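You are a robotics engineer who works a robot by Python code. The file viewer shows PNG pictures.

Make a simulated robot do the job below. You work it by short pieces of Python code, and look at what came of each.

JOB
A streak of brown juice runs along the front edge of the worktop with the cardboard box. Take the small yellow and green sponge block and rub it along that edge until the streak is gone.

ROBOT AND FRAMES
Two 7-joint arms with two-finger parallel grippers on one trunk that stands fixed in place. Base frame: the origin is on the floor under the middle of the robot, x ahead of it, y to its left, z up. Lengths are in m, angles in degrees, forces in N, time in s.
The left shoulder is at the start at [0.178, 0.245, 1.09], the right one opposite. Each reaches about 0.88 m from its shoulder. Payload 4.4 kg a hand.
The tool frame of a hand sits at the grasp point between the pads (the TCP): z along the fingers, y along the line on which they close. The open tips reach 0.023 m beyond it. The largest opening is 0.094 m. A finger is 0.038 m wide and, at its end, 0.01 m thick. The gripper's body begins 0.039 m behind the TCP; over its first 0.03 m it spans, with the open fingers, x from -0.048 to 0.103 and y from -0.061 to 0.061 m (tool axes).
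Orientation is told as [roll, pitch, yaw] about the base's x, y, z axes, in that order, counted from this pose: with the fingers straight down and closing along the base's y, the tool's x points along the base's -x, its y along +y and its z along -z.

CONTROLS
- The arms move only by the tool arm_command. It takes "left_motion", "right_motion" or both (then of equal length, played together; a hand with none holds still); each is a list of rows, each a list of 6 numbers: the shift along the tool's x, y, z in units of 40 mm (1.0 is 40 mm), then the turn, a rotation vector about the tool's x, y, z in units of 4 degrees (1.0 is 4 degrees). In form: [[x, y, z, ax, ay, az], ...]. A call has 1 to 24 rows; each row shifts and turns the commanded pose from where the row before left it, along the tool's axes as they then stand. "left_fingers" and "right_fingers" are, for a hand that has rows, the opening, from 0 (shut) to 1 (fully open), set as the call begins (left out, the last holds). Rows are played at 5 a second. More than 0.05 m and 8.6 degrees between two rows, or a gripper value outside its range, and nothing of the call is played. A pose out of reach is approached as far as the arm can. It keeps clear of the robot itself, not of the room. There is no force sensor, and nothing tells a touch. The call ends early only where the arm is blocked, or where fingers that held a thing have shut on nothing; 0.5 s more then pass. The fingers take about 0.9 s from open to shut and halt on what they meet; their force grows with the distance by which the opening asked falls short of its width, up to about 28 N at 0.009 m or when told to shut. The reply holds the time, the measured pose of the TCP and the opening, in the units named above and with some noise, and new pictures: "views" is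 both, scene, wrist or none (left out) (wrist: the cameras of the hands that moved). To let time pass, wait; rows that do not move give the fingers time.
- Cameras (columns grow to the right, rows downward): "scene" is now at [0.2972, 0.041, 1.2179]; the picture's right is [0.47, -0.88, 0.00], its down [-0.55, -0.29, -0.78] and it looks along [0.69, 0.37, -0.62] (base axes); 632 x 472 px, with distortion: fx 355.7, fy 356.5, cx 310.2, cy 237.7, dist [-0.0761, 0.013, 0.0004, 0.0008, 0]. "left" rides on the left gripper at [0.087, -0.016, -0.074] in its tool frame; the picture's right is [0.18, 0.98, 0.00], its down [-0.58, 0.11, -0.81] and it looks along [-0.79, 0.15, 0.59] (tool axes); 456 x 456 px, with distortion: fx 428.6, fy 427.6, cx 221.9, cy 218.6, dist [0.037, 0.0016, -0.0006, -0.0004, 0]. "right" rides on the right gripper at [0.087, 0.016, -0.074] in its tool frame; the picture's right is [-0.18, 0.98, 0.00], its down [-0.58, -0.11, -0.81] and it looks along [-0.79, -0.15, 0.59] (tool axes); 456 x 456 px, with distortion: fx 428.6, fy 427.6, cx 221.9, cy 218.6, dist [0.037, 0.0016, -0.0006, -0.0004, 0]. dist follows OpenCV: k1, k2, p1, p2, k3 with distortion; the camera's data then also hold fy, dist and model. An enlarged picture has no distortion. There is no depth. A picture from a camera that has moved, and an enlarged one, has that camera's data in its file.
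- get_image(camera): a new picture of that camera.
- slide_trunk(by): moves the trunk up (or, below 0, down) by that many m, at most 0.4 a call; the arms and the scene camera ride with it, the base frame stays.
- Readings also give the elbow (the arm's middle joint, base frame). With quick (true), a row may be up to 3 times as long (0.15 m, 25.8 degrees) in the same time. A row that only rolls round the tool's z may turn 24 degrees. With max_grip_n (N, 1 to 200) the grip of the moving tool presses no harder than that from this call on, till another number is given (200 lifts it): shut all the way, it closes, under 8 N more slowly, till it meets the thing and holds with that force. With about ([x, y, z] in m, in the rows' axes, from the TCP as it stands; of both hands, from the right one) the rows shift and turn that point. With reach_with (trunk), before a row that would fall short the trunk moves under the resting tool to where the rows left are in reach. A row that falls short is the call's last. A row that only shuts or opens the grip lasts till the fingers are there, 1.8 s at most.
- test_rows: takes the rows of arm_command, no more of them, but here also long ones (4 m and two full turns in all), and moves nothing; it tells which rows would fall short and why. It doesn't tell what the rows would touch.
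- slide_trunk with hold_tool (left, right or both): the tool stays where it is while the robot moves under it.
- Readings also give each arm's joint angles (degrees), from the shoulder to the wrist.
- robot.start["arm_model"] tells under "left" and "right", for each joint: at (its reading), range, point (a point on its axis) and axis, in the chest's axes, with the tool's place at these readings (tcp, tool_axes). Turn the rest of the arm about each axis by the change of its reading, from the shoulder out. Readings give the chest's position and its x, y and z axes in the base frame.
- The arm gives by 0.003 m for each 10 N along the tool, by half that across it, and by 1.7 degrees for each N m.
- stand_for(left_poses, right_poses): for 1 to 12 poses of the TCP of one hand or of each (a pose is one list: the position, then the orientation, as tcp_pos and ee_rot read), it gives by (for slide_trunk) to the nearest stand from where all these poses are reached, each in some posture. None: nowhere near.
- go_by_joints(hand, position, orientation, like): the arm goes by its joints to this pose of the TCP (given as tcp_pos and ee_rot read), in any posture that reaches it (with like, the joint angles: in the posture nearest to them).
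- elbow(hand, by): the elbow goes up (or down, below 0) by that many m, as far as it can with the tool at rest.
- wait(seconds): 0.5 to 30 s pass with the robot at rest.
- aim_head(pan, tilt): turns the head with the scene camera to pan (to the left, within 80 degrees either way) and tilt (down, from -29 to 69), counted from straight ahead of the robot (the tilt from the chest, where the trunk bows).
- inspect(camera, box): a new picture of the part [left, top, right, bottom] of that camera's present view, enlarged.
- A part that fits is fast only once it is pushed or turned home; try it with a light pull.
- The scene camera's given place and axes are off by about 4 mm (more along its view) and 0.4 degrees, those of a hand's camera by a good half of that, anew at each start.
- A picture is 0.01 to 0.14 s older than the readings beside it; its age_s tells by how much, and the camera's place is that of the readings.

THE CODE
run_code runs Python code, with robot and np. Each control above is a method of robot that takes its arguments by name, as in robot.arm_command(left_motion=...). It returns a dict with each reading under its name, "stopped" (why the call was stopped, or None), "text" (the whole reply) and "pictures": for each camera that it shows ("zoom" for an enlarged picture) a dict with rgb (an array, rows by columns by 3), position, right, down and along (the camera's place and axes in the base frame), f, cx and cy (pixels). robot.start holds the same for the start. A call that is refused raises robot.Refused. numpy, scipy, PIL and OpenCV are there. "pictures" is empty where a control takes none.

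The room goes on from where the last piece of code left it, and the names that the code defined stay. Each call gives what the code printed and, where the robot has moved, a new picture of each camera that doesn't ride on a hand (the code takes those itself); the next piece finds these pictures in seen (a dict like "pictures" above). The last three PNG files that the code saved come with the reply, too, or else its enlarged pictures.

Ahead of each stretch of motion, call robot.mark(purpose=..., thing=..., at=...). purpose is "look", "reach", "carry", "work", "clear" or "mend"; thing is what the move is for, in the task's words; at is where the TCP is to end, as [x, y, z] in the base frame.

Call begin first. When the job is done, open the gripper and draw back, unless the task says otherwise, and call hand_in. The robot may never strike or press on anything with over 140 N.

Request:
begin()

```text
The code runs in /workdir/runs/start0.
t: 0.0
left_tcp_pos: [0.4613, 0.4378, 1.0793]
left_ee_rot: [0.1, -0.1, 0.0]
left_grip_width: 0.094
left_joint angles: [5.8, 87.5, 54.0, 127.9, 106.8, -115.0, 41.4]
left_elbow: [0.2129, 0.6189, 1.0868]
right_tcp_pos: [0.4593, 0.0014, 1.1807]
right_ee_rot: [0.1, 0.0, 0.0]
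right_grip_width: 0.094
right_joint angles: [125.3, 40.6, -43.6, 120.2, -62.3, 113.2, -64.1]
right_elbow: [0.569, -0.293, 1.1887]
trunk travel left (down, up): [-0.109, 0.279]
chest position: [0.158, -0.0008, 1.0996]
chest axes: [[0.8686, 0.0, -0.4956], [0.0, 1.0, 0.0], [0.4956, 0.0, 0.8686]]
head pan, tilt: [28.1, 38.3]
at 0 s; pictures: scene
```

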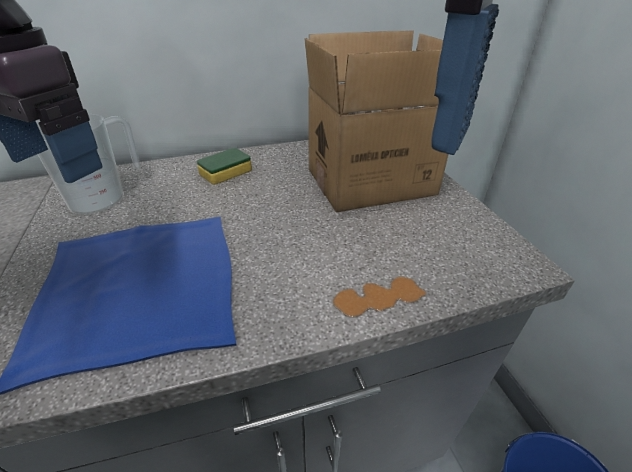

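```python
print(robot.start.keys())
print(robot.start['text'])
print(robot.start['arm_model'])
from PIL import Image
P={}
for c in ['scene','left','right']:
    r=robot.get_image(camera=c)
    p=r['pictures'][c]; P[c]=p
    print(c,{k:v for k,v in p.items() if k!='rgb'})
    im=Image.fromarray(p['rgb']); im=im.resize((im.width*2,im.height*2),Image.LANCZOS); im.save(f'{c}0.png')
```

```text
dict_keys(['stopped', 'text', 't', 'left_tcp_pos', 'left_ee_rot', 'left_grip_width', 'left_joint angles', 'left_elbow', 'right_tcp_pos', 'right_ee_rot', 'right_grip_width', 'right_joint angles', 'right_elbow', 'trunk travel left (down, up)', 'chest position', 'chest axes', 'head pan, tilt', 'pictures', 'arm_model'])
t: 0.0
left_tcp_pos: [0.4613, 0.4378, 1.0793]
left_ee_rot: [0.1, -0.1, 0.0]
left_grip_width: 0.094
left_joint angles: [5.8, 87.5, 54.0, 127.9, 106.8, -115.0, 41.4]
left_elbow: [0.2129, 0.6189, 1.0868]
right_tcp_pos: [0.4593, 0.0014, 1.1807]
right_ee_rot: [0.1, 0.0, 0.0]
right_grip_width: 0.094
right_joint angles: [125.3, 40.6, -43.6, 120.2, -62.3, 113.2, -64.1]
right_elbow: [0.569, -0.293, 1.1887]
trunk travel left (down, up): [-0.109, 0.279]
chest position: [0.158, -0.0008, 1.0996]
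chest axes: [[0.8686, 0.0, -0.4956], [0.0, 1.0, 0.0], [0.4956, 0.0, 0.8686]]
head pan, tilt: [28.1, 38.3]
{'left': {'at': [5.78, 87.54, 53.95, 127.89, 106.85, -115.05, 41.36], 'range': [[-66.0, 170.0], [-23.0, 147.0], [-147.0, 147.0], [2.0, 144.0], [-164.0, 164.0], [-115.0, 115.0], [-172.0, 172.0]], 'point': [[0.02, 0.1708, 0.0], [0.0222, 0.2447, 0.0001], [0.026, 0.3569, -0.0045], [0.051, 0.6192, 0.0119], [0.1039, 0.5783, 0.1056], [0.1933, 0.4376, 0.2712], [0.2206, 0.4376, 0.2234]], 'axis': [[0.0, -0.9553, -0.2955], [0.9949, -0.0298, 0.0962], [-0.0339, -0.9986, 0.0413], [0.8602, -0.0502, -0.5074], [-0.3808, 0.5987, -0.7047], [-0.5739, -0.7505, -0.3276], [-0.4956, -0.0001, 0.8685]], 'slides': [False, False, False, False, False, False, False], 'tcp': [0.2736, 0.4376, 0.1305], 'tool_axes': [[-0.8685, 0.0001, -0.4956], [0.0001, 1.0, 0.0001], [0.4956, 0.0001, -0.8685]]}, 'right': {'at': [125.31, 40.59, -43.64, 120.16, -62.32, 113.21, -64.06], 'range': [[-66.0, 170.0], [-23.0, 147.0], [-147.0, 147.0], [2.0, 144.0], [-164.0, 164.0], [-115.0, 115.0], [-172.0, 172.0]], 'point': [[0.02, -0.1708, 0.0], [0.0378, -0.2346, 0.0329], [0.1219, -0.2596, 0.103], [0.3121, -0.2918, 0.2834], [0.2693, -0.1933, 0.3247], [0.1413, 0.0009, 0.3584], [0.1685, 0.0009, 0.3106]], 'axis': [[0.0, -0.9553, 0.2955], [0.578, -0.2412, -0.7796], [0.7489, -0.2228, 0.6241], [-0.6335, -0.5171, 0.5756], [-0.5445, 0.8264, 0.1432], [-0.7811, -0.4374, -0.4456], [0.4954, 0.0002, -0.8686]], 'slides': [False, False, False, False, False, False, False], 'tcp': [0.2216, 0.0009, 0.2177], 'tool_axes': [[-0.8686, 0.0001, -0.4954], [0.0, 1.0, 0.0002], [0.4954, 0.0002, -0.8686]]}}
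scene {'position': array([0.2972, 0.041 , 1.2179]), 'right': array([ 0.4703, -0.8825,  0.    ]), 'down': array([-0.5472, -0.2916, -0.7845]), 'along': array([ 0.6924,  0.369 , -0.6201]), 'f': 355.7, 'cx': 310.2, 'cy': 237.7, 'fy': 356.5, 'dist': array([-0.0761,  0.013 ,  0.0004,  0.0008,  0.    ]), 'model': 'radial', 'age_s': 0.105}
left {'position': array([0.3739, 0.4227, 1.153 ]), 'right': array([-1.833e-01,  9.830e-01,  4.000e-04]), 'down': array([0.5838, 0.1085, 0.8046]), 'along': array([ 0.791 ,  0.1477, -0.5937]), 'f': 428.6, 'cx': 221.9, 'cy': 218.6, 'fy': 427.6, 'dist': array([ 0.037 ,  0.0016, -0.0006, -0.0004,  0.    ]), 'model': 'radial', 'age_s': 0.094}
right {'position': array([0.3722, 0.0169, 1.255 ]), 'right': array([ 1.841e-01,  9.829e-01, -2.000e-04]), 'down': array([ 0.5811, -0.1087,  0.8065]), 'along': array([ 0.7927, -0.1485, -0.5912]), 'f': 428.6, 'cx': 221.9, 'cy': 218.6, 'fy': 427.6, 'dist': array([ 0.037 ,  0.0016, -0.0006, -0.0004,  0.    ]), 'model': 'radial', 'age_s': 0.081}
at 0 s; pictures: scene0.png, left0.png, right0.png
```

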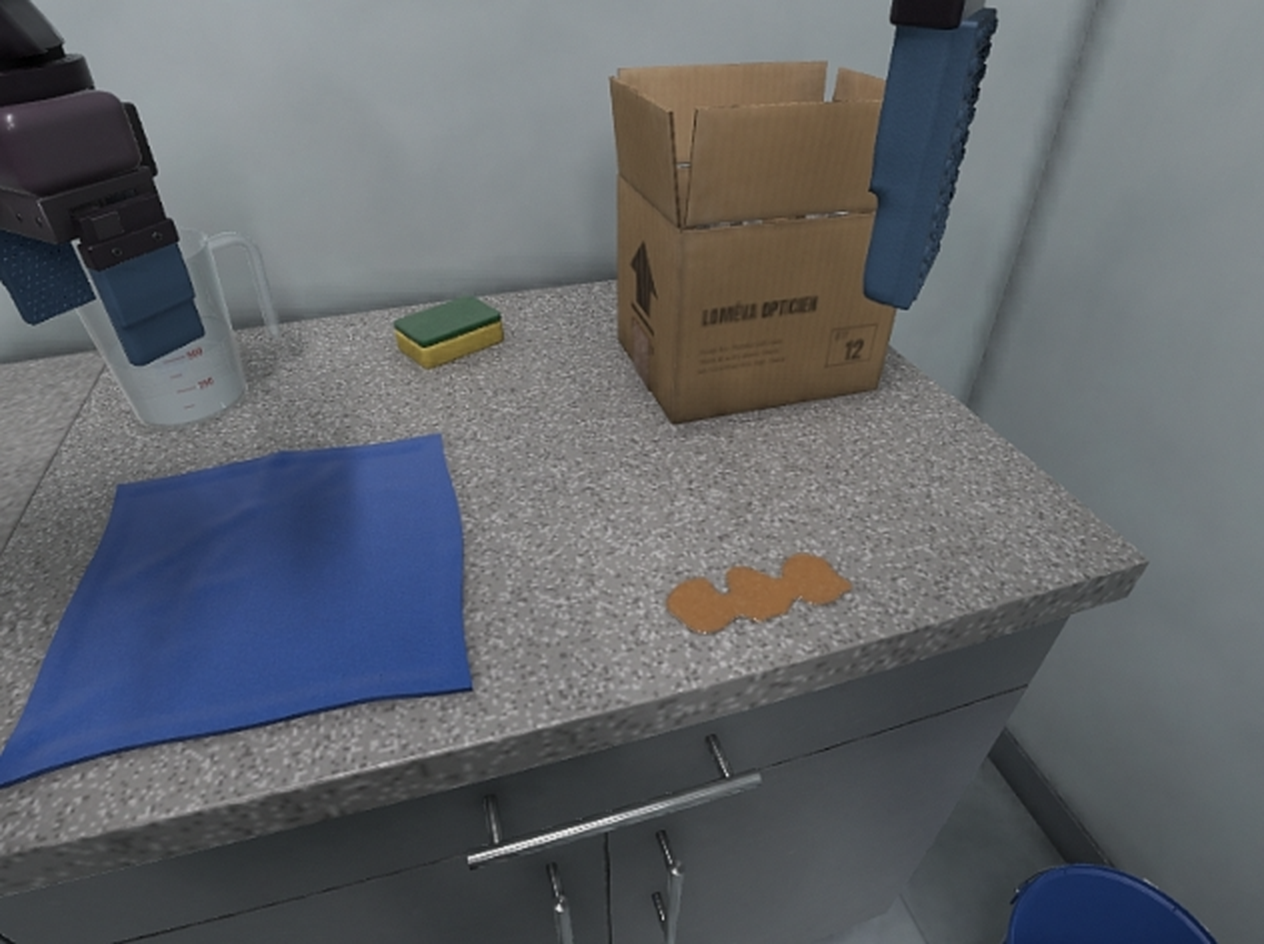

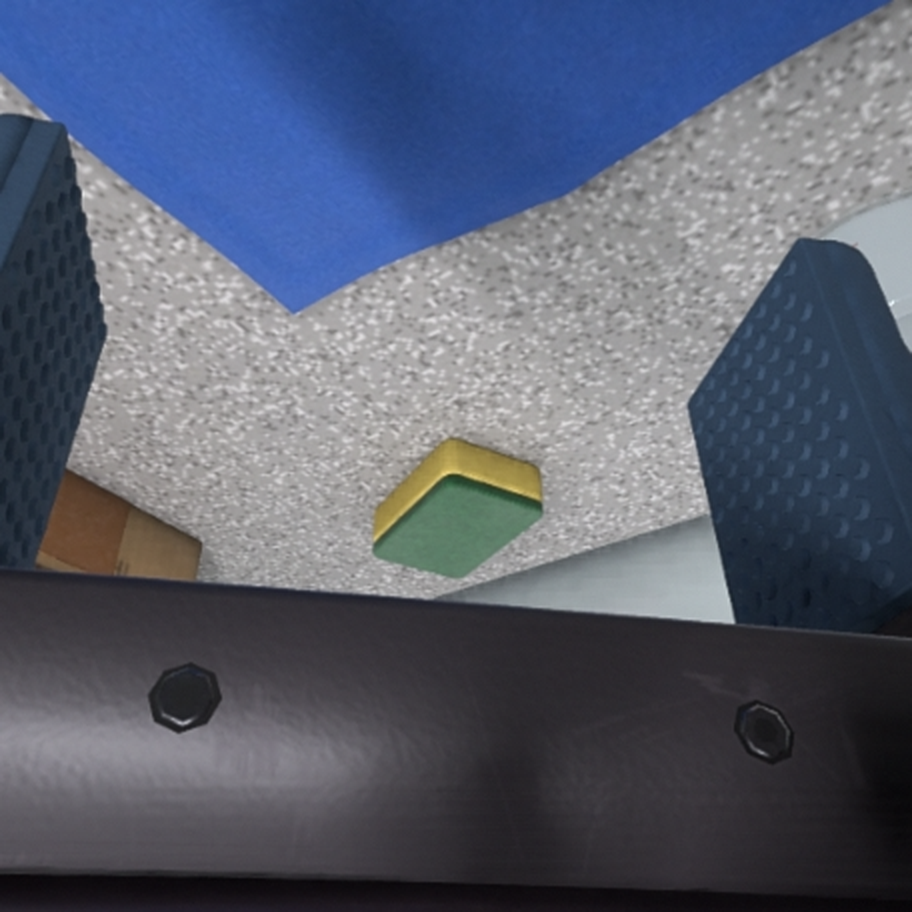

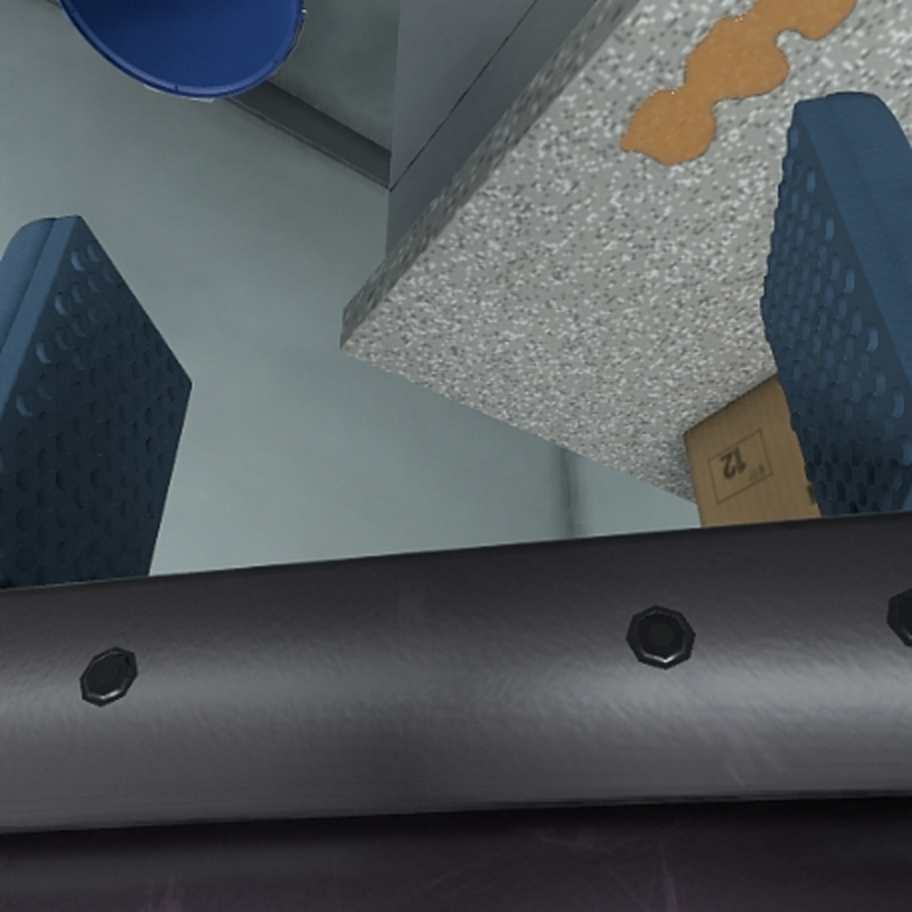

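```python
import cv2
Z={}
def zoom(name,cam,box):
    r=robot.inspect(camera=cam,box=box); p=r['pictures']['zoom']; Z[name]=p
    print(name,p['rgb'].shape,{k:v for k,v in p.items() if k!='rgb'})
    Image.fromarray(p['rgb']).save(name+'.png'); return p
zoom('s_sp','scene',[184,126,264,206])
zoom('l_sp','left',[170,195,290,315])
zoom('s_st','scene',[320,250,440,340])
```

```text
s_sp (472, 632, 3) {'position': array([0.2972, 0.041 , 1.2179]), 'right': array([ 0.4703, -0.8825,  0.    ]), 'down': array([-0.5472, -0.2916, -0.7845]), 'along': array([ 0.6924,  0.369 , -0.6201]), 'f': 2055.1, 'cx': 821.0, 'cy': 655.7, 'age_s': 0.105}
l_sp (456, 456, 3) {'position': array([0.3739, 0.4227, 1.153 ]), 'right': array([-1.833e-01,  9.830e-01,  4.000e-04]), 'down': array([0.5838, 0.1085, 0.8046]), 'along': array([ 0.791 ,  0.1477, -0.5937]), 'f': 1626.5, 'cx': 197.2, 'cy': 89.7, 'age_s': 0.094}
s_st (472, 632, 3) {'position': array([0.2972, 0.041 , 1.2179]), 'right': array([ 0.4703, -0.8825,  0.    ]), 'down': array([-0.5472, -0.2916, -0.7845]), 'along': array([ 0.6924,  0.369 , -0.6201]), 'f': 1840.4, 'cx': -50.4, 'cy': -63.8, 'age_s': 0.105}
at 0 s; pictures: s_sp.png, l_sp.png, s_st.png
```

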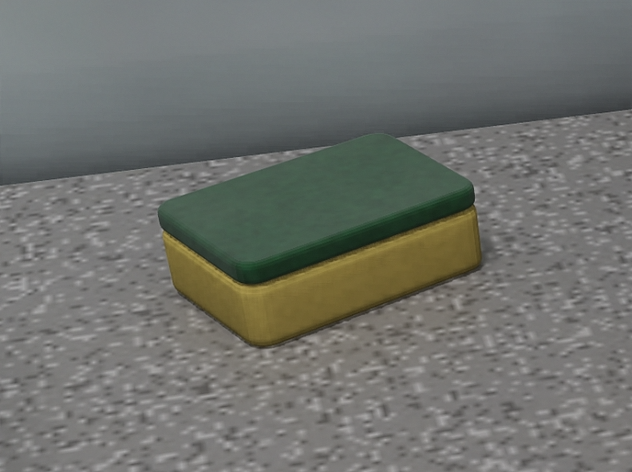

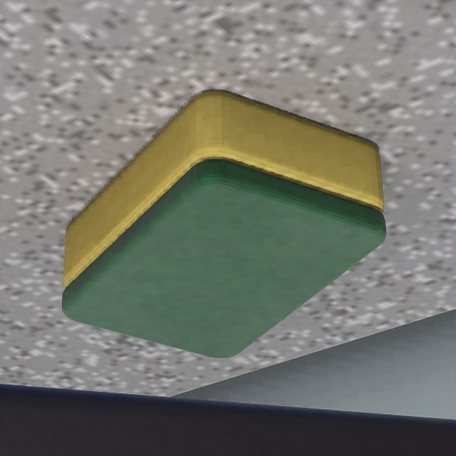

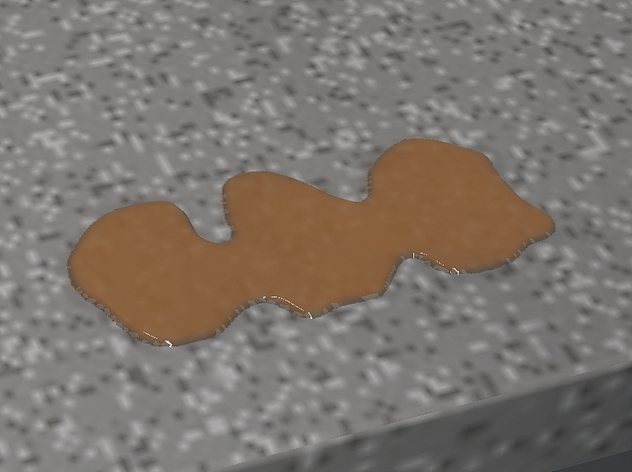

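```python
def ray(p,u,v):
    fx=p['f']; fy=p.get('fy',fx)
    if 'dist' in p:
        K=np.array([[fx,0,p['cx']],[0,fy,p['cy']],[0,0,1]])
        x,y=cv2.undistortPoints(np.array([[[u,v]]],float),K,np.array(p['dist'],float))[0,0]
    else: x,y=(u-p['cx'])/fx,(v-p['cy'])/fy
    d=x*p['right']+y*p['down']+p['along']; return np.array(p['position']),d/np.linalg.norm(d)
def tri(*rs):
    A=np.zeros((3,3));b=np.zeros(3)
    for o,d in rs:
        M=np.eye(3)-np.outer(d,d);A+=M;b+=M@o
    x=np.linalg.solve(A,b)
    return x.round(4),[round(float(np.linalg.norm(np.cross(x-o,d))),4) for o,d in rs]
def onz(p,u,v,z):
    o,d=ray(p,u,v); return o+d*(z-o[2])/d[2]
def proj(p,X):
    X=np.atleast_2d(X)-p['position']
    c=np.stack([X@p['right'],X@p['down'],X@p['along']],1)
    fx=p['f']; fy=p.get('fy',fx)
    K=np.array([[fx,0,p['cx']],[0,fy,p['cy']],[0,0,1]])
    return cv2.projectPoints(c,np.zeros(3),np.zeros(3),K,np.array(p.get('dist',np.zeros(5)),float))[0][:,0]
S,L=Z['s_sp'],Z['l_sp']
print('near bottom',tri(ray(S,258,347),ray(L,211,91)))
print('near top',tri(ray(S,246,264),ray(L,211,183)))
print('left top',tri(ray(S,159,208),ray(L,385,237)))
print('right top',tri(ray(S,473,186),ray(L,63,312)))
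print('far top',tri(ray(S,381,133),ray(L,226,357)))
print('cloth corner',tri(ray(P['scene'],220.5,217.3),ray(P['left'],148,157)))
print('table corner',tri(ray(P['scene'],573.5,281),ray(P['right'],170.5,173.5)))
print('streak tip',tri(ray(Z['s_st'],555,226),ray(P['right'],310,72.5)))
print('box corner',tri(ray(P['scene'],439,194.5),ray(P['right'],342,217)))
zoom('r_st','right',[290,0,440,110])
zoom('s_cl','scene',[180,190,260,250])
zoom('l_cl','left',[108,117,188,197])
```

```text
near bottom (array([0.748 , 0.4968, 0.8697]), [0.0019, 0.0019])
near top (array([0.7499, 0.497 , 0.9002]), [0.0022, 0.0022])
left top (array([0.7705, 0.5537, 0.8989]), [0.0026, 0.0026])
right top (array([0.8324, 0.4648, 0.9004]), [0.0019, 0.0019])
far top (array([0.8544, 0.5222, 0.8997]), [0.0021, 0.0021])
cloth corner (array([0.6627, 0.4082, 0.873 ]), [0.0019, 0.0019])
table corner (array([ 0.7831, -0.1306,  0.8634]), [0.0001, 0.0001])
streak tip (array([0.6553, 0.0566, 0.8681]), [0.0002, 0.0002])
box corner (array([0.9138, 0.0968, 0.8719]), [0.0018, 0.0018])
r_st (456, 456, 3) {'position': array([0.3722, 0.0169, 1.255 ]), 'right': array([ 1.841e-01,  9.829e-01, -2.000e-04]), 'down': array([ 0.5811, -0.1087,  0.8065]), 'along': array([ 0.7927, -0.1485, -0.5912]), 'f': 1318.9, 'cx': -207.6, 'cy': 726.6, 'age_s': 0.081}
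s_cl (472, 632, 3) {'position': array([0.2972, 0.041 , 1.2179]), 'right': array([ 0.4703, -0.8825,  0.    ]), 'down': array([-0.5472, -0.2916, -0.7845]), 'along': array([ 0.6924,  0.369 , -0.6201]), 'f': 2755.4, 'cx': 1021.5, 'cy': 374.9, 'age_s': 0.105}
l_cl (456, 456, 3) {'position': array([0.3739, 0.4227, 1.153 ]), 'right': array([-1.833e-01,  9.830e-01,  4.000e-04]), 'down': array([0.5838, 0.1085, 0.8046]), 'along': array([ 0.791 ,  0.1477, -0.5937]), 'f': 2443.1, 'cx': 647.9, 'cy': 579.0, 'age_s': 0.094}
at 0 s; pictures: r_st.png, s_cl.png, l_cl.png
```

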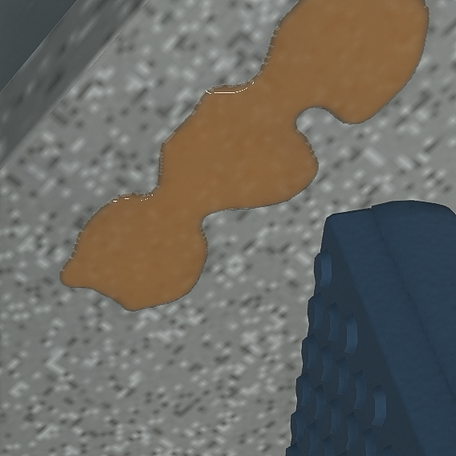

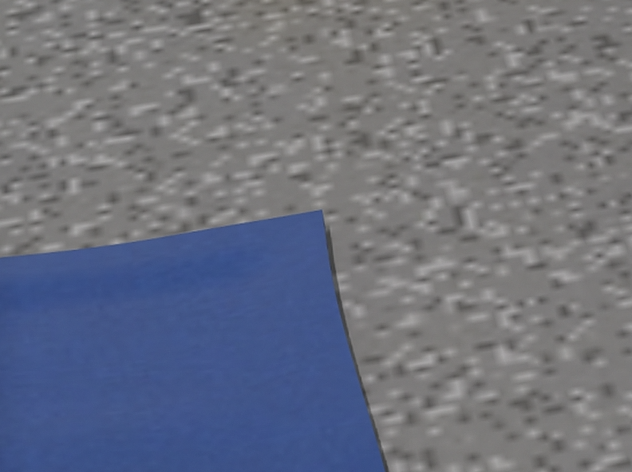

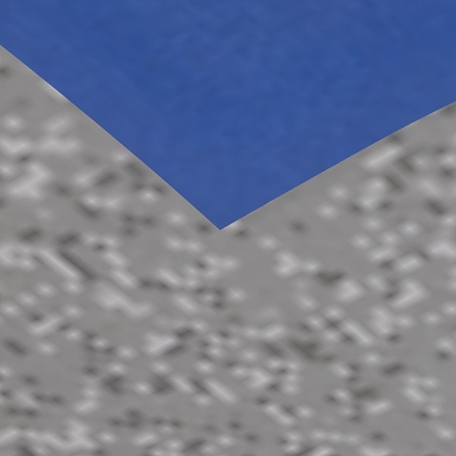

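```python
ZT=0.869
def topdown(p,z,x0,x1,y0,y1,res=0.001):
    xs=np.arange(x1,x0,-res); ys=np.arange(y1,y0,-res)
    X,Y=np.meshgrid(xs,ys,indexing='ij')
    pts=np.stack([X.ravel(),Y.ravel(),np.full(X.size,z)],1)
    uv=proj(p,pts).reshape(X.shape+(2,)).astype(np.float32)
    d=(pts-p['position']); fr=(d@p['along']/np.linalg.norm(d,axis=1)).reshape(X.shape)
    im=cv2.remap(p['rgb'],uv[...,0],uv[...,1],cv2.INTER_CUBIC); im[fr<0.5]=0
    return im
def grid(im,x0,x1,y0,y1,res,step=0.1):
    im=im.copy()
    for x in np.arange(np.ceil(x0/step)*step,x1,step):
        r=int(round((x1-x)/res)); cv2.line(im,(0,r),(im.shape[1],r),(255,255,0),1); cv2.putText(im,f'x{x:.2f}',(2,r-2),0,0.45,(255,0,0),1)
    for y in np.arange(np.ceil(y0/step)*step,y1,step):
        c=int(round((y1-y)/res)); cv2.line(im,(c,0),(c,im.shape[0]),(255,255,0),1); cv2.putText(im,f'y{y:.2f}',(c+2,12),0,0.45,(255,0,0),1)
    return im
a=(0.2,1.2,-0.25,0.9)
Image.fromarray(grid(topdown(P['scene'],ZT,*a),*a,0.001)).save('top.png')
def brown(rgb):
    h=cv2.cvtColor(rgb,cv2.COLOR_RGB2HSV); return ((h[...,0]>5)&(h[...,0]<20)&(h[...,1]>90)).astype(np.uint8)
m=brown(Z['s_st']['rgb']); cs,_=cv2.findContours(m,cv2.RETR_EXTERNAL,cv2.CHAIN_APPROX_NONE); c=max(cs,key=cv2.contourArea)[:,0]
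ST=np.array([onz(Z['s_st'],u,v,ZT) for u,v in c[::3]])
e0=onz(P['scene'],573.5,281,ZT); e1=onz(P['scene'],0,428,ZT); e2=onz(Z['s_st'],400,422,ZT)
print(e0,e1,e2)
eu=(e1-e0);eu/=np.linalg.norm(eu); en=np.array([eu[1],-eu[0],0]); print(eu,en,np.degrees(np.arctan2(en[1],en[0])))
print('along',((ST-e0)@eu).min(),((ST-e0)@eu).max(),'in',((ST-e0)@en).min(),((ST-e0)@en).max(),ST.mean(0))
for n,(u,v) in dict(clothFR=(236,345),clothBR=(220.5,217.3),boxFL=(336,212),boxFR=(439,194.5),boxBL=(309,168),jug=(95,205)).items():
    q=onz(P['scene'],u,v,ZT); print(n,q.round(3),((q-e0)@eu).round(3),((q-e0)@en).round(3))
```

```text
[ 0.77543716 -0.12784178  0.869     ] [0.27549952 0.37731896 0.869     ] [0.57687294 0.07307928 0.869     ]
[-0.70342273  0.71077174  0.        ] [0.71077174 0.70342273 0.        ] 44.70225897221588
along 0.21602513535020598 0.3400732714768538 in 0.03500266092082061 0.08312890859813593 [0.61985289 0.1109049  0.869     ]
clothFR [0.471 0.231 0.869] 0.469 0.035
clothBR [0.664 0.411 0.869] 0.461 0.3
boxFL [0.771 0.243 0.869] 0.266 0.258
boxFR [0.917 0.096 0.869] 0.059 0.258
boxBL [0.894 0.362 0.869] 0.265 0.429
jug [0.585 0.646 0.869] 0.684 0.409
at 0 s; pictures: top.png
```

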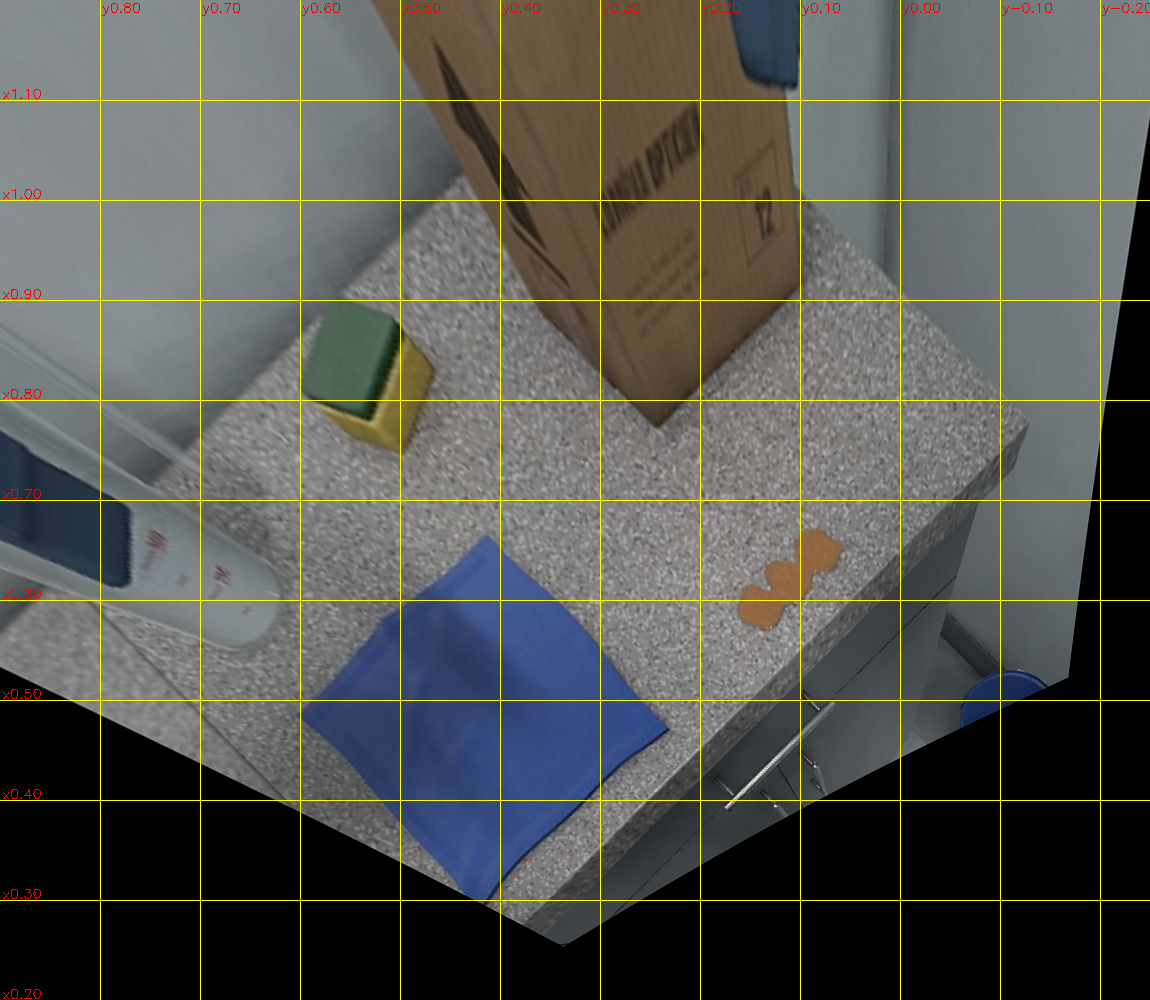

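```python
from scipy.spatial.transform import Rotation as Ro
R0=np.diag([-1.,1,-1])
def Rof(rpy): return Ro.from_euler('xyz',rpy,degrees=True).as_matrix()@R0
def rows_from(p,R,poses):
    out=[]
    for q,Q in poses:
        out.append(list(R.T@(q-p)/0.04)+list(np.degrees(Ro.from_matrix(R.T@Q).as_rotvec())/4)); p,R=q,Q
    return [[float(x) for x in r] for r in out]
def ease(n):
    t=np.arange(1,n+1)/n; return 0.5-0.5*np.cos(np.pi*t)
def bez(ctrl,ss):
    from math import comb
    ctrl=np.array(ctrl,float); n=len(ctrl)-1; t=np.linspace(0,1,400)
    B=np.array([comb(n,i)*t**i*(1-t)**(n-i) for i in range(n+1)]).T@ctrl
    s=np.r_[0,np.cumsum(np.linalg.norm(np.diff(B,axis=0),axis=1))]; s/=s[-1]
    return np.stack([np.interp(ss,s,B[:,k]) for k in range(3)],1)
cmd=dict(p=np.array([0.4610,0.4378,1.0793]),yaw=0.0)
def mk(ps,yaws): return rows_from(cmd['p'],Rof([0,0,cmd['yaw']]),[(np.array(q),Rof([0,0,y])) for q,y in zip(ps,yaws)])
def go(ps,yaws,**kw):
    r=robot.arm_command(left_motion=mk(ps,yaws),**kw); cmd['p']=np.array(ps[-1],float); cmd['yaw']=float(yaws[-1])
    print('cmd',cmd['p'].round(4),round(cmd['yaw'],2),'stopped',r['stopped']); print(r['text']); return r
SP=np.array([0.8018,0.5095,0.900]); syaw=-20.9
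fw=np.array([np.cos(np.radians(syaw)),np.sin(np.radians(syaw)),0])
pre=SP-0.05*fw+[0,0,0.06]
A=e0+eu*0.36+en*0.059; B=e0+eu*0.195+en*0.059; A[2]=B[2]=0.90
print(pre,A,B)
print(robot.test_rows(left_motion=mk([pre,SP,SP+[0,0,0.06],A+[0,0,0.04],A,B,A],[syaw]*3+[-45.3]*4))['text'])
print(robot.stand_for(left_poses=[list(SP)+[0,0,syaw],list(A)+[0,0,-45.3],list(B)+[0,0,-45.3]])['text'])
zoom('s_jug','scene',[0,60,220,230])
```

```text
[0.75508978 0.5273369  0.96      ] [0.56414051 0.16953799 0.9       ] [0.68020526 0.05226065 0.9       ]
left hand would fall short: row 2, 6, 7 (row 2: joint 1, 2 at its end (1 is at the shoulder); short by 0.007 m and 0.0 degrees; another posture of the arm reaches the last pose; with reach_with the robot looks for a place from which the rows are in reach)
by: -0.1
s_jug (472, 632, 3) {'position': array([0.2972, 0.041 , 1.2179]), 'right': array([ 0.4703, -0.8825,  0.    ]), 'down': array([-0.5472, -0.2916, -0.7845]), 'along': array([ 0.6924,  0.369 , -0.6201]), 'f': 914.4, 'cx': 863.2, 'cy': 492.3, 'age_s': 0.105}
at 0 s; pictures: scene, s_jug.png
```

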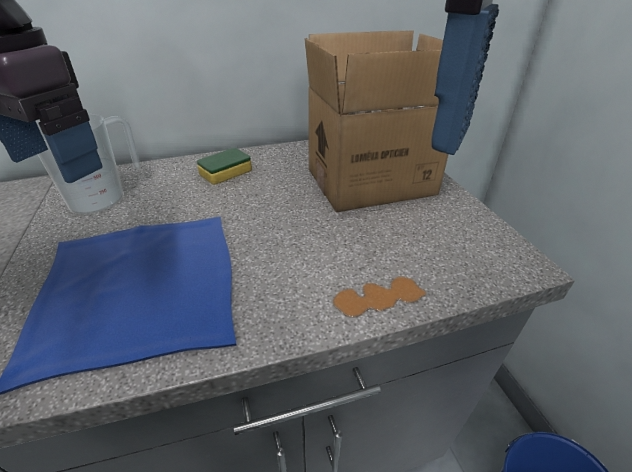

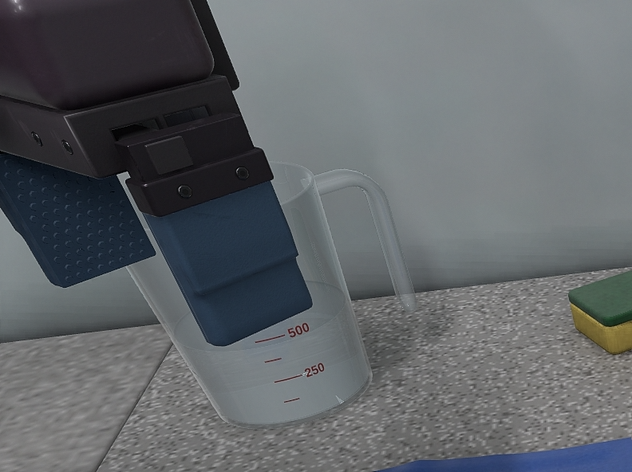

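```python
from scipy.optimize import least_squares
AM=robot.start['arm_model']
def fk(q,side='left',cp=None,ca=None):
    m=AM[side]; cp=np.array(robot.start['chest position'] if cp is None else cp); C=np.array(robot.start['chest axes'] if ca is None else ca).T
    R=np.eye(3);t=np.zeros(3);pts=[]
    for i in range(7):
        p=np.array(m['point'][i]);a=np.array(m['axis'][i]);a=a/np.linalg.norm(a)
        pts.append(cp+C@(R@p+t))
        Ri=Ro.from_rotvec(a*np.radians(q[i]-m['at'][i])).as_matrix()
        t=R@(p-Ri@p)+t;R=R@Ri
    return cp+C@(R@np.array(m['tcp'])+t),C@R@np.array(m['tool_axes']).T,np.array(pts)
q0=np.array(AM['left']['at']); print(fk(q0))
def ik(p,R,q0,side='left',w=2e-5,**kw):
    rg=np.array(AM[side]['range'])
    def f(q):
        a,b,_=fk(q,side,**kw); return np.r_[a-p,0.2*Ro.from_matrix(R.T@b).as_rotvec(),w*(q-q0)]
    s=least_squares(f,np.clip(q0,rg[:,0]+.1,rg[:,1]-.1),bounds=(rg[:,0],rg[:,1]))
    return s.x,np.linalg.norm(s.fun[:6])
q=q0
for n,p,y in [('pre',pre,syaw),('SP',SP,syaw),('A',A,-45),('B',B,-45)]:
    q,e=ik(p,Rof([0,0,y]),q,w=5e-6); print(n,q.round(0),round(e,4),fk(q)[2][3].round(3))
for n,p,y in [('SP',SP,syaw),('A',A,-45),('B',B,-45)]:
    print(n,robot.stand_for(left_poses=[list(p)+[0,0,y]])['text'])
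    print(robot.test_rows(left_motion=mk([p],[y]))['text'])
```

```text
(array([0.46032476, 0.4368    , 1.07735614]), array([[-9.9999846e-01,  1.3642000e-04,  4.9560000e-05],
       [ 1.0000000e-04,  1.0000000e+00,  1.0000000e-04],
       [-4.9560000e-05,  3.7300000e-05, -9.9999846e-01]]), array([[0.175372  , 0.17      , 1.089688  ],
       [0.17733248, 0.2439    , 1.08868454],
       [0.1783534 , 0.3561    , 1.0828057 ],
       [0.20819624, 0.6184    , 1.08466074],
       [0.3005829 , 0.5775    , 1.13983132],
       [0.4603071 , 0.4368    , 1.23936484],
       [0.4603302 , 0.4368    , 1.18431588]]))
pre [-50. 137.  59.  60. 122. -74. -21.] 0.0 [0.418 0.502 1.201]
SP [-66. 147.  74.  45. 117. -74. -23.] 0.0031 [0.462 0.467 1.141]
A [-55. 144.  78. 121.  94. -68.  30.] 0.0 [0.449 0.471 1.191]
B [-63. 147.  90. 110.  93. -59.  23.] 0.1 [0.464 0.46  1.161]
SP by: -0.1
left hand would fall short: row 1 (row 1: joint 1, 2 at its end (1 is at the shoulder); short by 0.005 m and 0.0 degrees; another posture of the arm reaches the last pose; with reach_with the robot looks for a place from which the rows are in reach)
A by: 0.0
every row is in reach
B by: 0.0
left hand would fall short: row 1 (row 1: joint 2 at its end (1 is at the shoulder); short by 0.13 m and 12.0 degrees; another posture of the arm reaches the last pose; with reach_with the robot looks for a place from which the rows are in reach)
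at 0 s; pictures: scene
```

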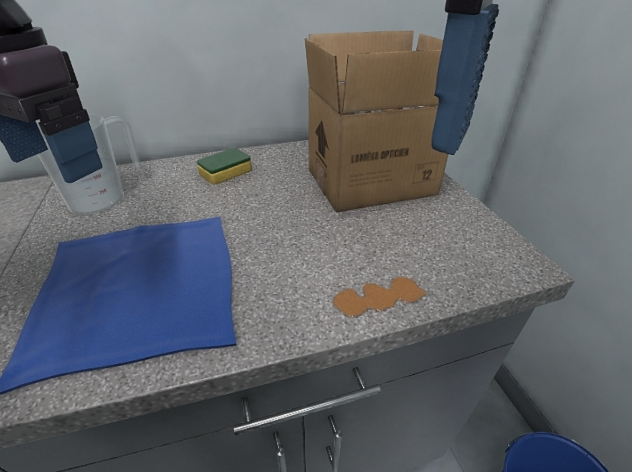

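```python
qa=np.array([100,65,-50,60,110,-80,-20.])
q=qa
for n,p,y in [('pre',pre,syaw),('SP',SP,syaw),('A',A,-45),('B',B,-45)]:
    q,e=ik(p,Rof([0,0,y]),q,w=5e-6); print(n,q.round(0),round(e,4),fk(q)[2][3].round(3))
    if n=='pre': qpre=q
for s in np.linspace(0,1,11):
    a,b,pts=fk(q0+(qpre-q0)*s); print(round(s,1),a.round(3),b[:,2].round(2),pts[3].round(3))
p0=cmd['p']
for name,ctrl in dict(straight=[p0,pre],low=[p0,[0.50,0.44,0.97],pre],low2=[p0,[0.48,0.43,0.96],[0.6,0.45,0.96],pre],right=[p0,[0.55,0.36,0.98],pre]).items():
    ss=ease(14); ps=list(bez(ctrl,ss)); ys=list(ss*syaw)
    print(name,robot.test_rows(left_motion=mk(ps+[SP,SP+[0,0,0.06],A+[0,0,0.04],A,B,A],ys+[syaw]*2+[-45.3]*4))['text'])
```

```text
pre [ 93.  85. -61.  71.  94. -90. -12.] 0.0 [0.409 0.552 1.122]
SP [ 93.  75. -63.  59.  91. -86. -14.] 0.0 [0.456 0.517 1.087]
A [ 92.  71. -63. 129.  84. -89.  34.] 0.0 [0.469 0.503 1.072]
B [102.  49. -67. 100.  83. -92.  29.] 0.0 [0.552 0.375 1.053]
0.0 [0.46  0.437 1.077] [ 0.  0. -1.] [0.208 0.618 1.085]
0.1 [0.495 0.441 1.063] [-0.01 -0.08 -1.  ] [0.23  0.616 1.074]
0.2 [0.531 0.444 1.046] [-0.03 -0.14 -0.99] [0.252 0.612 1.066]
0.3 [0.565 0.447 1.029] [-0.04 -0.19 -0.98] [0.275 0.607 1.062]
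0.4 [0.599 0.449 1.012] [-0.04 -0.21 -0.98] [0.298 0.601 1.061]
0.5 [0.631 0.453 0.995] [-0.05 -0.22 -0.97] [0.321 0.594 1.064]
0.6 [0.661 0.458 0.98 ] [-0.05 -0.21 -0.98] [0.342 0.587 1.069]
0.7 [0.689 0.468 0.967] [-0.05 -0.18 -0.98] [0.362 0.578 1.078]
0.8 [0.714 0.482 0.959] [-0.04 -0.14 -0.99] [0.38 0.57 1.09]
0.9 [0.736 0.501 0.956] [-0.02 -0.08 -1.  ] [0.396 0.561 1.105]
1.0 [0.755 0.527 0.96 ] [ 0.  0. -1.] [0.409 0.552 1.122]
straight left hand would fall short: row 15, 19, 20 (row 15: joint 1, 2 at its end (1 is at the shoulder); short by 0.004 m and 0.0 degrees; another posture of the arm reaches the last pose; with reach_with the robot looks for a place from which the rows are in reach)
low left hand would fall short: row 15, 19, 20 (row 15: joint 1, 2 at its end (1 is at the shoulder); short by 0.004 m and 0.0 degrees; another posture of the arm reaches the last pose; with reach_with the robot looks for a place from which the rows are in reach)
low2 left hand would fall short: row 15, 19, 20 (row 15: joint 1, 2 at its end (1 is at the shoulder); short by 0.004 m and 0.0 degrees; another posture of the arm reaches the last pose; with reach_with the robot looks for a place from which the rows are in reach)
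right left hand would fall short: row 15, 19, 20 (row 15: joint 1, 2 at its end (1 is at the shoulder); short by 0.004 m and 0.0 degrees; another posture of the arm reaches the last pose; with reach_with the robot looks for a place from which the rows are in reach)
at 0 s; pictures: scene
```

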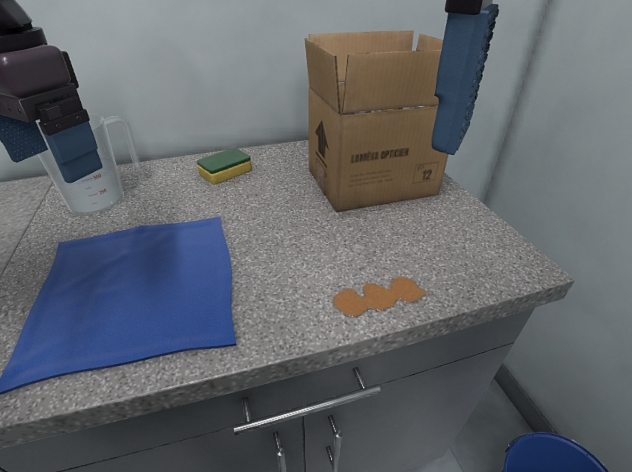

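```python
J=Z['s_jug']
bp=np.array([onz(J,u,v,ZT) for u,v in [(219,410),(240,423),(275,427),(320,418),(355,400),(372,378)]])
s=least_squares(lambda c:np.hypot(bp[:,0]-c[0],bp[:,1]-c[1])-c[2],[0.6,0.66,0.045]);jc=s.x;print('jug',jc)
for n,(u,v) in dict(rimR=(313,174),htop=(350,170),hout=(385,200),hend=(410,310)).items():
    o,d=ray(J,u,v)
    print(n,[ (o+d*t).round(3) for t in (0.66,0.70,0.74,0.78)])
for u,v in [(0,184),(631,110)]:
    q=onz(Z['s_sp'],u,v,ZT);print('back edge',q.round(3),(q-e0)@en)
print('sponge in',(SP-e0)@en,'pre',(pre-e0)@en)
for u,v in [(180,396),(455,309)]:
    q=onz(Z['l_sp'],u,v,ZT);print('back edge L',q.round(3),(q-e0)@en)
for j3 in (-30,-45,-60,-75):
  for n,p,y in [('pre',pre,syaw),('SP',SP,syaw)]:
    q,e=ik(p,Rof([0,0,y]),np.array([100+(j3+60)*2,80,j3,60,100+(j3+60),-85,-15.]),w=5e-6); print(j3,n,q.round(0),round(e,4),fk(q)[2][3:6].round(3).tolist())
zoom('l_jug','left',[336,60,456,280])
```

```text
jug [0.60190972 0.66284618 0.04921581]
rimR [array([0.622, 0.584, 1.03 ]), array([0.642, 0.617, 1.018]), array([0.662, 0.65 , 1.007]), array([0.681, 0.682, 0.996])]
htop [array([0.639, 0.573, 1.029]), array([0.66 , 0.605, 1.017]), array([0.68 , 0.638, 1.006]), array([0.701, 0.67 , 0.995])]
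hout [array([0.647, 0.561, 1.01 ]), array([0.668, 0.592, 0.997]), array([0.689, 0.624, 0.985]), array([0.71 , 0.655, 0.972])]
hend [array([0.628, 0.544, 0.948]), array([0.648, 0.575, 0.932]), array([0.668, 0.605, 0.915]), array([0.688, 0.636, 0.899])]
back edge [0.797 0.666 0.869] 0.5737247664469786
back edge [0.97  0.488 0.869] 0.5718447489691747
sponge in 0.46705865523838724 pre 0.4464052290168121
back edge L [0.954 0.524 0.869] 0.5852952075151028
back edge L [0.866 0.609 0.869] 0.582637306426515
-30 pre [103.  87. -77.  72. 100. -85. -12.] 0.0 [[0.41, 0.549, 1.149], [0.524, 0.563, 1.144], [0.755, 0.527, 1.122]]
-30 SP [100.  76. -77.  60.  98. -81. -15.] 0.0 [[0.458, 0.515, 1.111], [0.571, 0.534, 1.099], [0.802, 0.509, 1.062]]
-45 pre [ 99.  86. -71.  71.  98. -86. -12.] 0.0 [[0.409, 0.55, 1.139], [0.523, 0.564, 1.137], [0.755, 0.527, 1.122]]
-45 SP [ 98.  76. -72.  60.  96. -83. -15.] 0.0 [[0.457, 0.516, 1.102], [0.57, 0.535, 1.092], [0.802, 0.509, 1.062]]
-60 pre [ 95.  86. -65.  71.  96. -88. -12.] 0.0 [[0.409, 0.551, 1.129], [0.523, 0.565, 1.129], [0.755, 0.527, 1.122]]
-60 SP [ 95.  75. -67.  60.  93. -84. -14.] 0.0 [[0.456, 0.517, 1.094], [0.569, 0.536, 1.085], [0.802, 0.509, 1.062]]
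-75 pre [ 92.  85. -59.  71.  94. -90. -12.] 0.0 [[0.409, 0.552, 1.12], [0.523, 0.565, 1.122], [0.755, 0.527, 1.122]]
-75 SP [ 93.  75. -62.  59.  90. -86. -14.] 0.0 [[0.456, 0.517, 1.085], [0.569, 0.536, 1.078], [0.802, 0.509, 1.062]]
l_jug (456, 456, 3) {'position': array([0.3739, 0.4227, 1.153 ]), 'right': array([-1.833e-01,  9.830e-01,  4.000e-04]), 'down': array([0.5838, 0.1085, 0.8046]), 'along': array([ 0.791 ,  0.1477, -0.5937]), 'f': 892.2, 'cx': -38.8, 'cy': 328.1, 'age_s': 0.094}
at 0 s; pictures: l_jug.png
```

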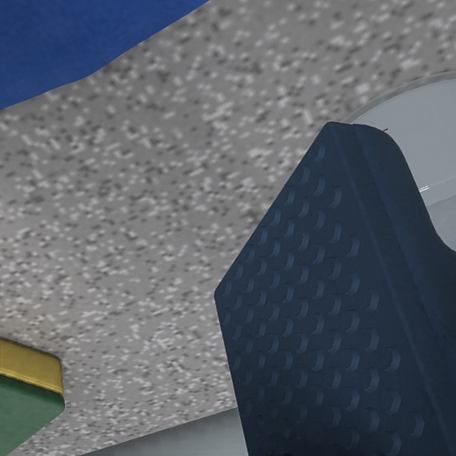

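```python
qpre,e=ik(pre,Rof([0,0,syaw]),np.array([103,87,-77,72,100,-85,-12.]),w=5e-6)
path=[fk(q0+(qpre-q0)*s) for s in np.linspace(0,1,21)]
print(min(a[2] for a,b,c in path),max(a[1] for a,b,c in path),max(c[5][1] for a,b,c in path))
assert min(a[2] for a,b,c in path)>0.94 and max(c[5][1] for a,b,c in path)<0.54
robot.mark(purpose='reach',thing='small yellow and green sponge block',at=[float(x) for x in pre])
r=robot.go_by_joints(hand='left',position=[float(x) for x in pre],orientation=[0,0,syaw],like=[float(x) for x in qpre])
print(r['text']); cmd['p']=pre.copy(); cmd['yaw']=syaw
def pic(c,name):
    p=robot.get_image(camera=c)['pictures'][c]; P[name]=p
    im=Image.fromarray(p['rgb']); im.resize((im.width*2,im.height*2),Image.LANCZOS).save(name+'.png'); return p
pic('left','l_pre')
```

```text
0.9505519946804435 0.5273368974074656 0.5273319474165271
t: 5.1
left_tcp_pos: [0.7544, 0.5271, 0.9599]
left_ee_rot: [0.2, 0.0, -20.7]
left_grip_width: 0.094
left_joint angles: [100.3, 86.7, -72.8, 71.8, 98.8, -85.6, -11.7]
left_elbow: [0.408, 0.5522, 1.1441]
right_tcp_pos: [0.4589, 0.0014, 1.1811]
right_ee_rot: [0.1, 0.0, 0.0]
right_grip_width: 0.094
right_joint angles: [125.2, 40.6, -43.6, 120.2, -62.4, 113.2, -64.1]
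right_elbow: [0.569, -0.293, 1.1887]
trunk travel left (down, up): [-0.109, 0.279]
chest position: [0.1576, -0.0008, 1.0999]
chest axes: [[0.8692, 0.0, -0.4945], [0.0, 1.0, 0.0], [0.4945, 0.0, 0.8692]]
head pan, tilt: [28.1, 38.3]
at 5 s; pictures: scene, l_pre.png
```

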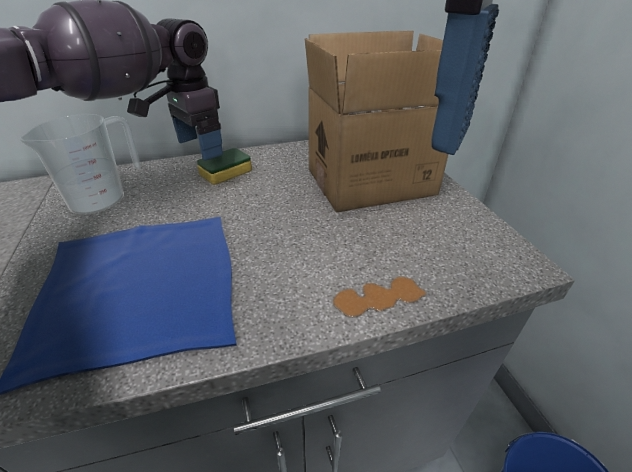

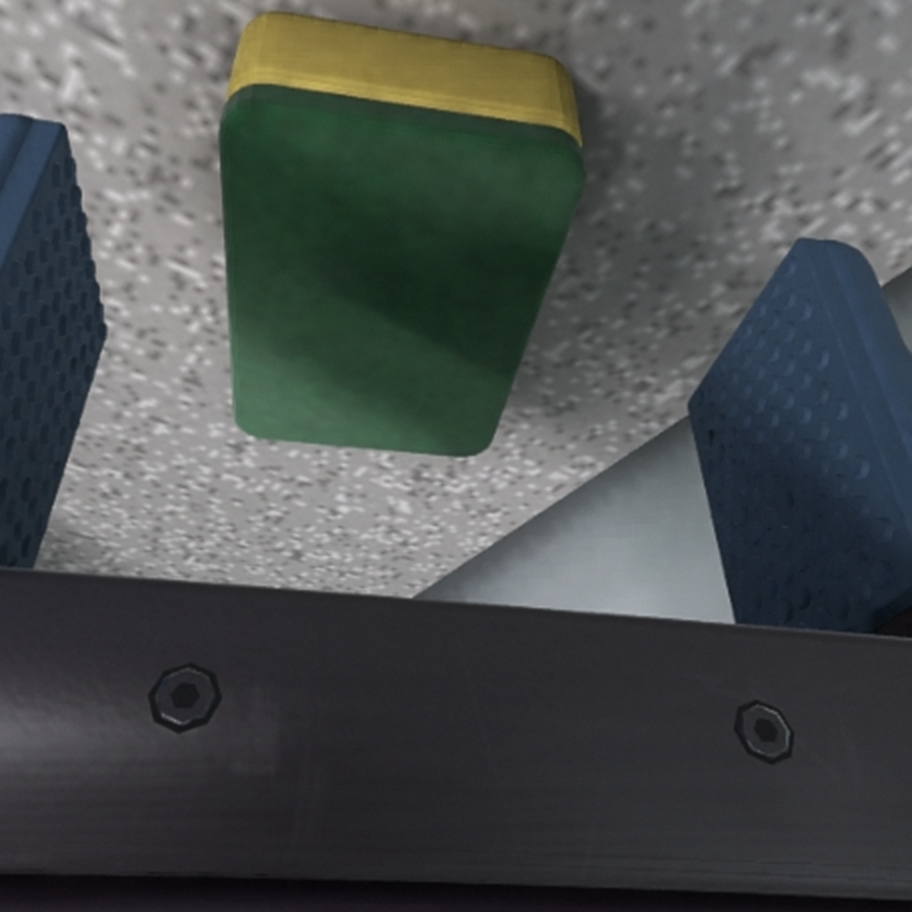

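```python
def spmask(rgb):
    h=cv2.cvtColor(cv2.GaussianBlur(rgb,(3,3),0),cv2.COLOR_RGB2HSV)
    m=((h[...,0]>18)&(h[...,0]<90)&(h[...,1]>55)).astype(np.uint8)
    m=cv2.morphologyEx(m,cv2.MORPH_CLOSE,np.ones((7,7),np.uint8))
    cs,_=cv2.findContours(m,cv2.RETR_EXTERNAL,cv2.CHAIN_APPROX_NONE); return max(cs,key=cv2.contourArea)[:,0].astype(float)
ang=np.radians(np.arange(0,360,3)); D=np.stack([np.cos(ang),np.sin(ang)],1)
def model(x):
    cx,cy,zb,h,l,w,yaw,rr=x[:8]; pts=[]
    for k,(sx,sy) in enumerate([(1,1),(-1,1),(-1,-1),(1,-1)]):
        for a in np.radians(np.linspace(0,90,8)+90*k):
            for z,ins in [(zb,0.002),(zb+0.0006,0.0006),(zb+0.002,0),(zb+h-0.002,0),(zb+h-0.0006,0.0006),(zb+h,0.002)]:
                pts.append([sx*(l/2-rr)+(rr-ins)*np.cos(a),sy*(w/2-rr)+(rr-ins)*np.sin(a),z])
    return np.array(pts)@Ro.from_euler('z',yaw,degrees=True).as_matrix().T+[cx,cy,0]
def fit(views,x0):
    sup=[(spmask(p['rgb'])@D.T).max(0) for p in views]
    def f(x): return np.concatenate([((proj(p,model(x))@D.T).max(0)-s)/p['f']*500 for p,s in zip(views,sup)])
    s=least_squares(f,x0,x_scale=[.001]*6+[1,.001]); return s.x,np.sqrt(np.mean(s.fun**2))
x0=[0.802,0.51,0.869,0.031,0.095,0.064,-21,0.007]
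for vs in ([Z['l_sp'],P['l_pre']],[Z['s_sp'],P['l_pre']],[Z['s_sp'],Z['l_sp'],P['l_pre']]):
    x,e=fit(vs,x0); print(x.round(4),e)
# fingers in hand camera: tool-frame check
p=P['l_pre']; tcp=np.array(r['left_tcp_pos']); Rt=Rof(r['left_ee_rot'])
for (u,v),sy in [((33,62),-1),((53,168),-1),((400,120),1),((344,203),1)]:
    o,d=ray(p,u,v); o=Rt.T@(o-tcp); d=Rt.T@d; print((o+d*(0.023-o[2])/d[2]).round(4),(o+d*(sy*0.047-o[1])/d[1]).round(4))
```

```text
[ 7.93900e-01  5.07400e-01  8.75900e-01  3.04000e-02  9.46000e-02
  6.42000e-02 -1.96043e+01  7.50000e-03] 0.38334794210304896
[ 7.97800e-01  5.06300e-01  8.69500e-01  3.27000e-02  9.55000e-02
  6.64000e-02 -1.96391e+01  7.30000e-03] 1.1207849764723292
[ 7.96500e-01  5.06800e-01  8.72700e-01  3.08000e-02  9.61000e-02
  6.56000e-02 -1.95867e+01  7.70000e-03] 1.389870704619558
[ 0.0152 -0.051   0.023 ] [ 0.0234 -0.047   0.0121]
[-0.0247 -0.0512  0.023 ] [-0.0114 -0.047   0.0116]
[0.0152 0.0502 0.023 ] [0.0188 0.047  0.0183]
[-0.0241  0.0503  0.023 ] [-0.0185  0.047   0.0181]
at 5 s; pictures: none, as the robot has not moved
```

```python
G=np.array([0.7962,0.5068,0.905]); gyaw=-19.7
ss=ease(6); ps=bez([cmd['p'],[G[0],G[1],0.945],G],ss); ys=cmd['yaw']+(gyaw-cmd['yaw'])*ss
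A[2]=B[2]=0.903
t=robot.test_rows(left_motion=mk(list(ps)+[G+[0,0,0.06],A+[0,0,0.04],A,B,A],list(ys)+[gyaw]+[-45.3]*4))['text']; print(t)
assert 'every row' in t
robot.mark(purpose='reach',thing='small yellow and green sponge block',at=G.tolist())
r=go(ps,ys,left_fingers=1.0)
pic('left','l_g0'); zoom('s_g0','scene',[170,100,290,200])
```

```text
every row is in reach
cmd [0.7962 0.5068 0.905 ] -19.7 stopped None
t: 6.7
left_tcp_pos: [0.7958, 0.5075, 0.9042]
left_ee_rot: [-0.1, 0.2, -19.7]
left_grip_width: 0.094
left_joint angles: [97.9, 77.3, -72.6, 62.2, 96.4, -82.7, -12.1]
left_elbow: [0.4539, 0.5202, 1.1092]
right_tcp_pos: [0.4592, 0.0013, 1.1809]
right_ee_rot: [0.1, 0.0, 0.0]
right_grip_width: 0.094
right_joint angles: [125.2, 40.6, -43.6, 120.2, -62.4, 113.2, -64.1]
right_elbow: [0.569, -0.293, 1.1887]
left joints allow a turn about the tool's z of: [160.0, -180.0]
trunk travel left (down, up): [-0.109, 0.279]
chest position: [0.1578, -0.0008, 1.0998]
chest axes: [[0.869, 0.0, -0.4947], [0.0, 1.0, 0.0], [0.4947, 0.0, 0.869]]
head pan, tilt: [28.1, 38.3]
s_g0 (472, 632, 3) {'position': array([0.2969, 0.0409, 1.2183]), 'right': array([ 0.4703, -0.8825,  0.    ]), 'down': array([-0.5472, -0.2916, -0.7846]), 'along': array([ 0.6924,  0.369 , -0.62  ]), 'f': 1628.8, 'cx': 691.3, 'cy': 644.6, 'age_s': 0.082}
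at 7 s; pictures: scene, l_g0.png, s_g0.png
```

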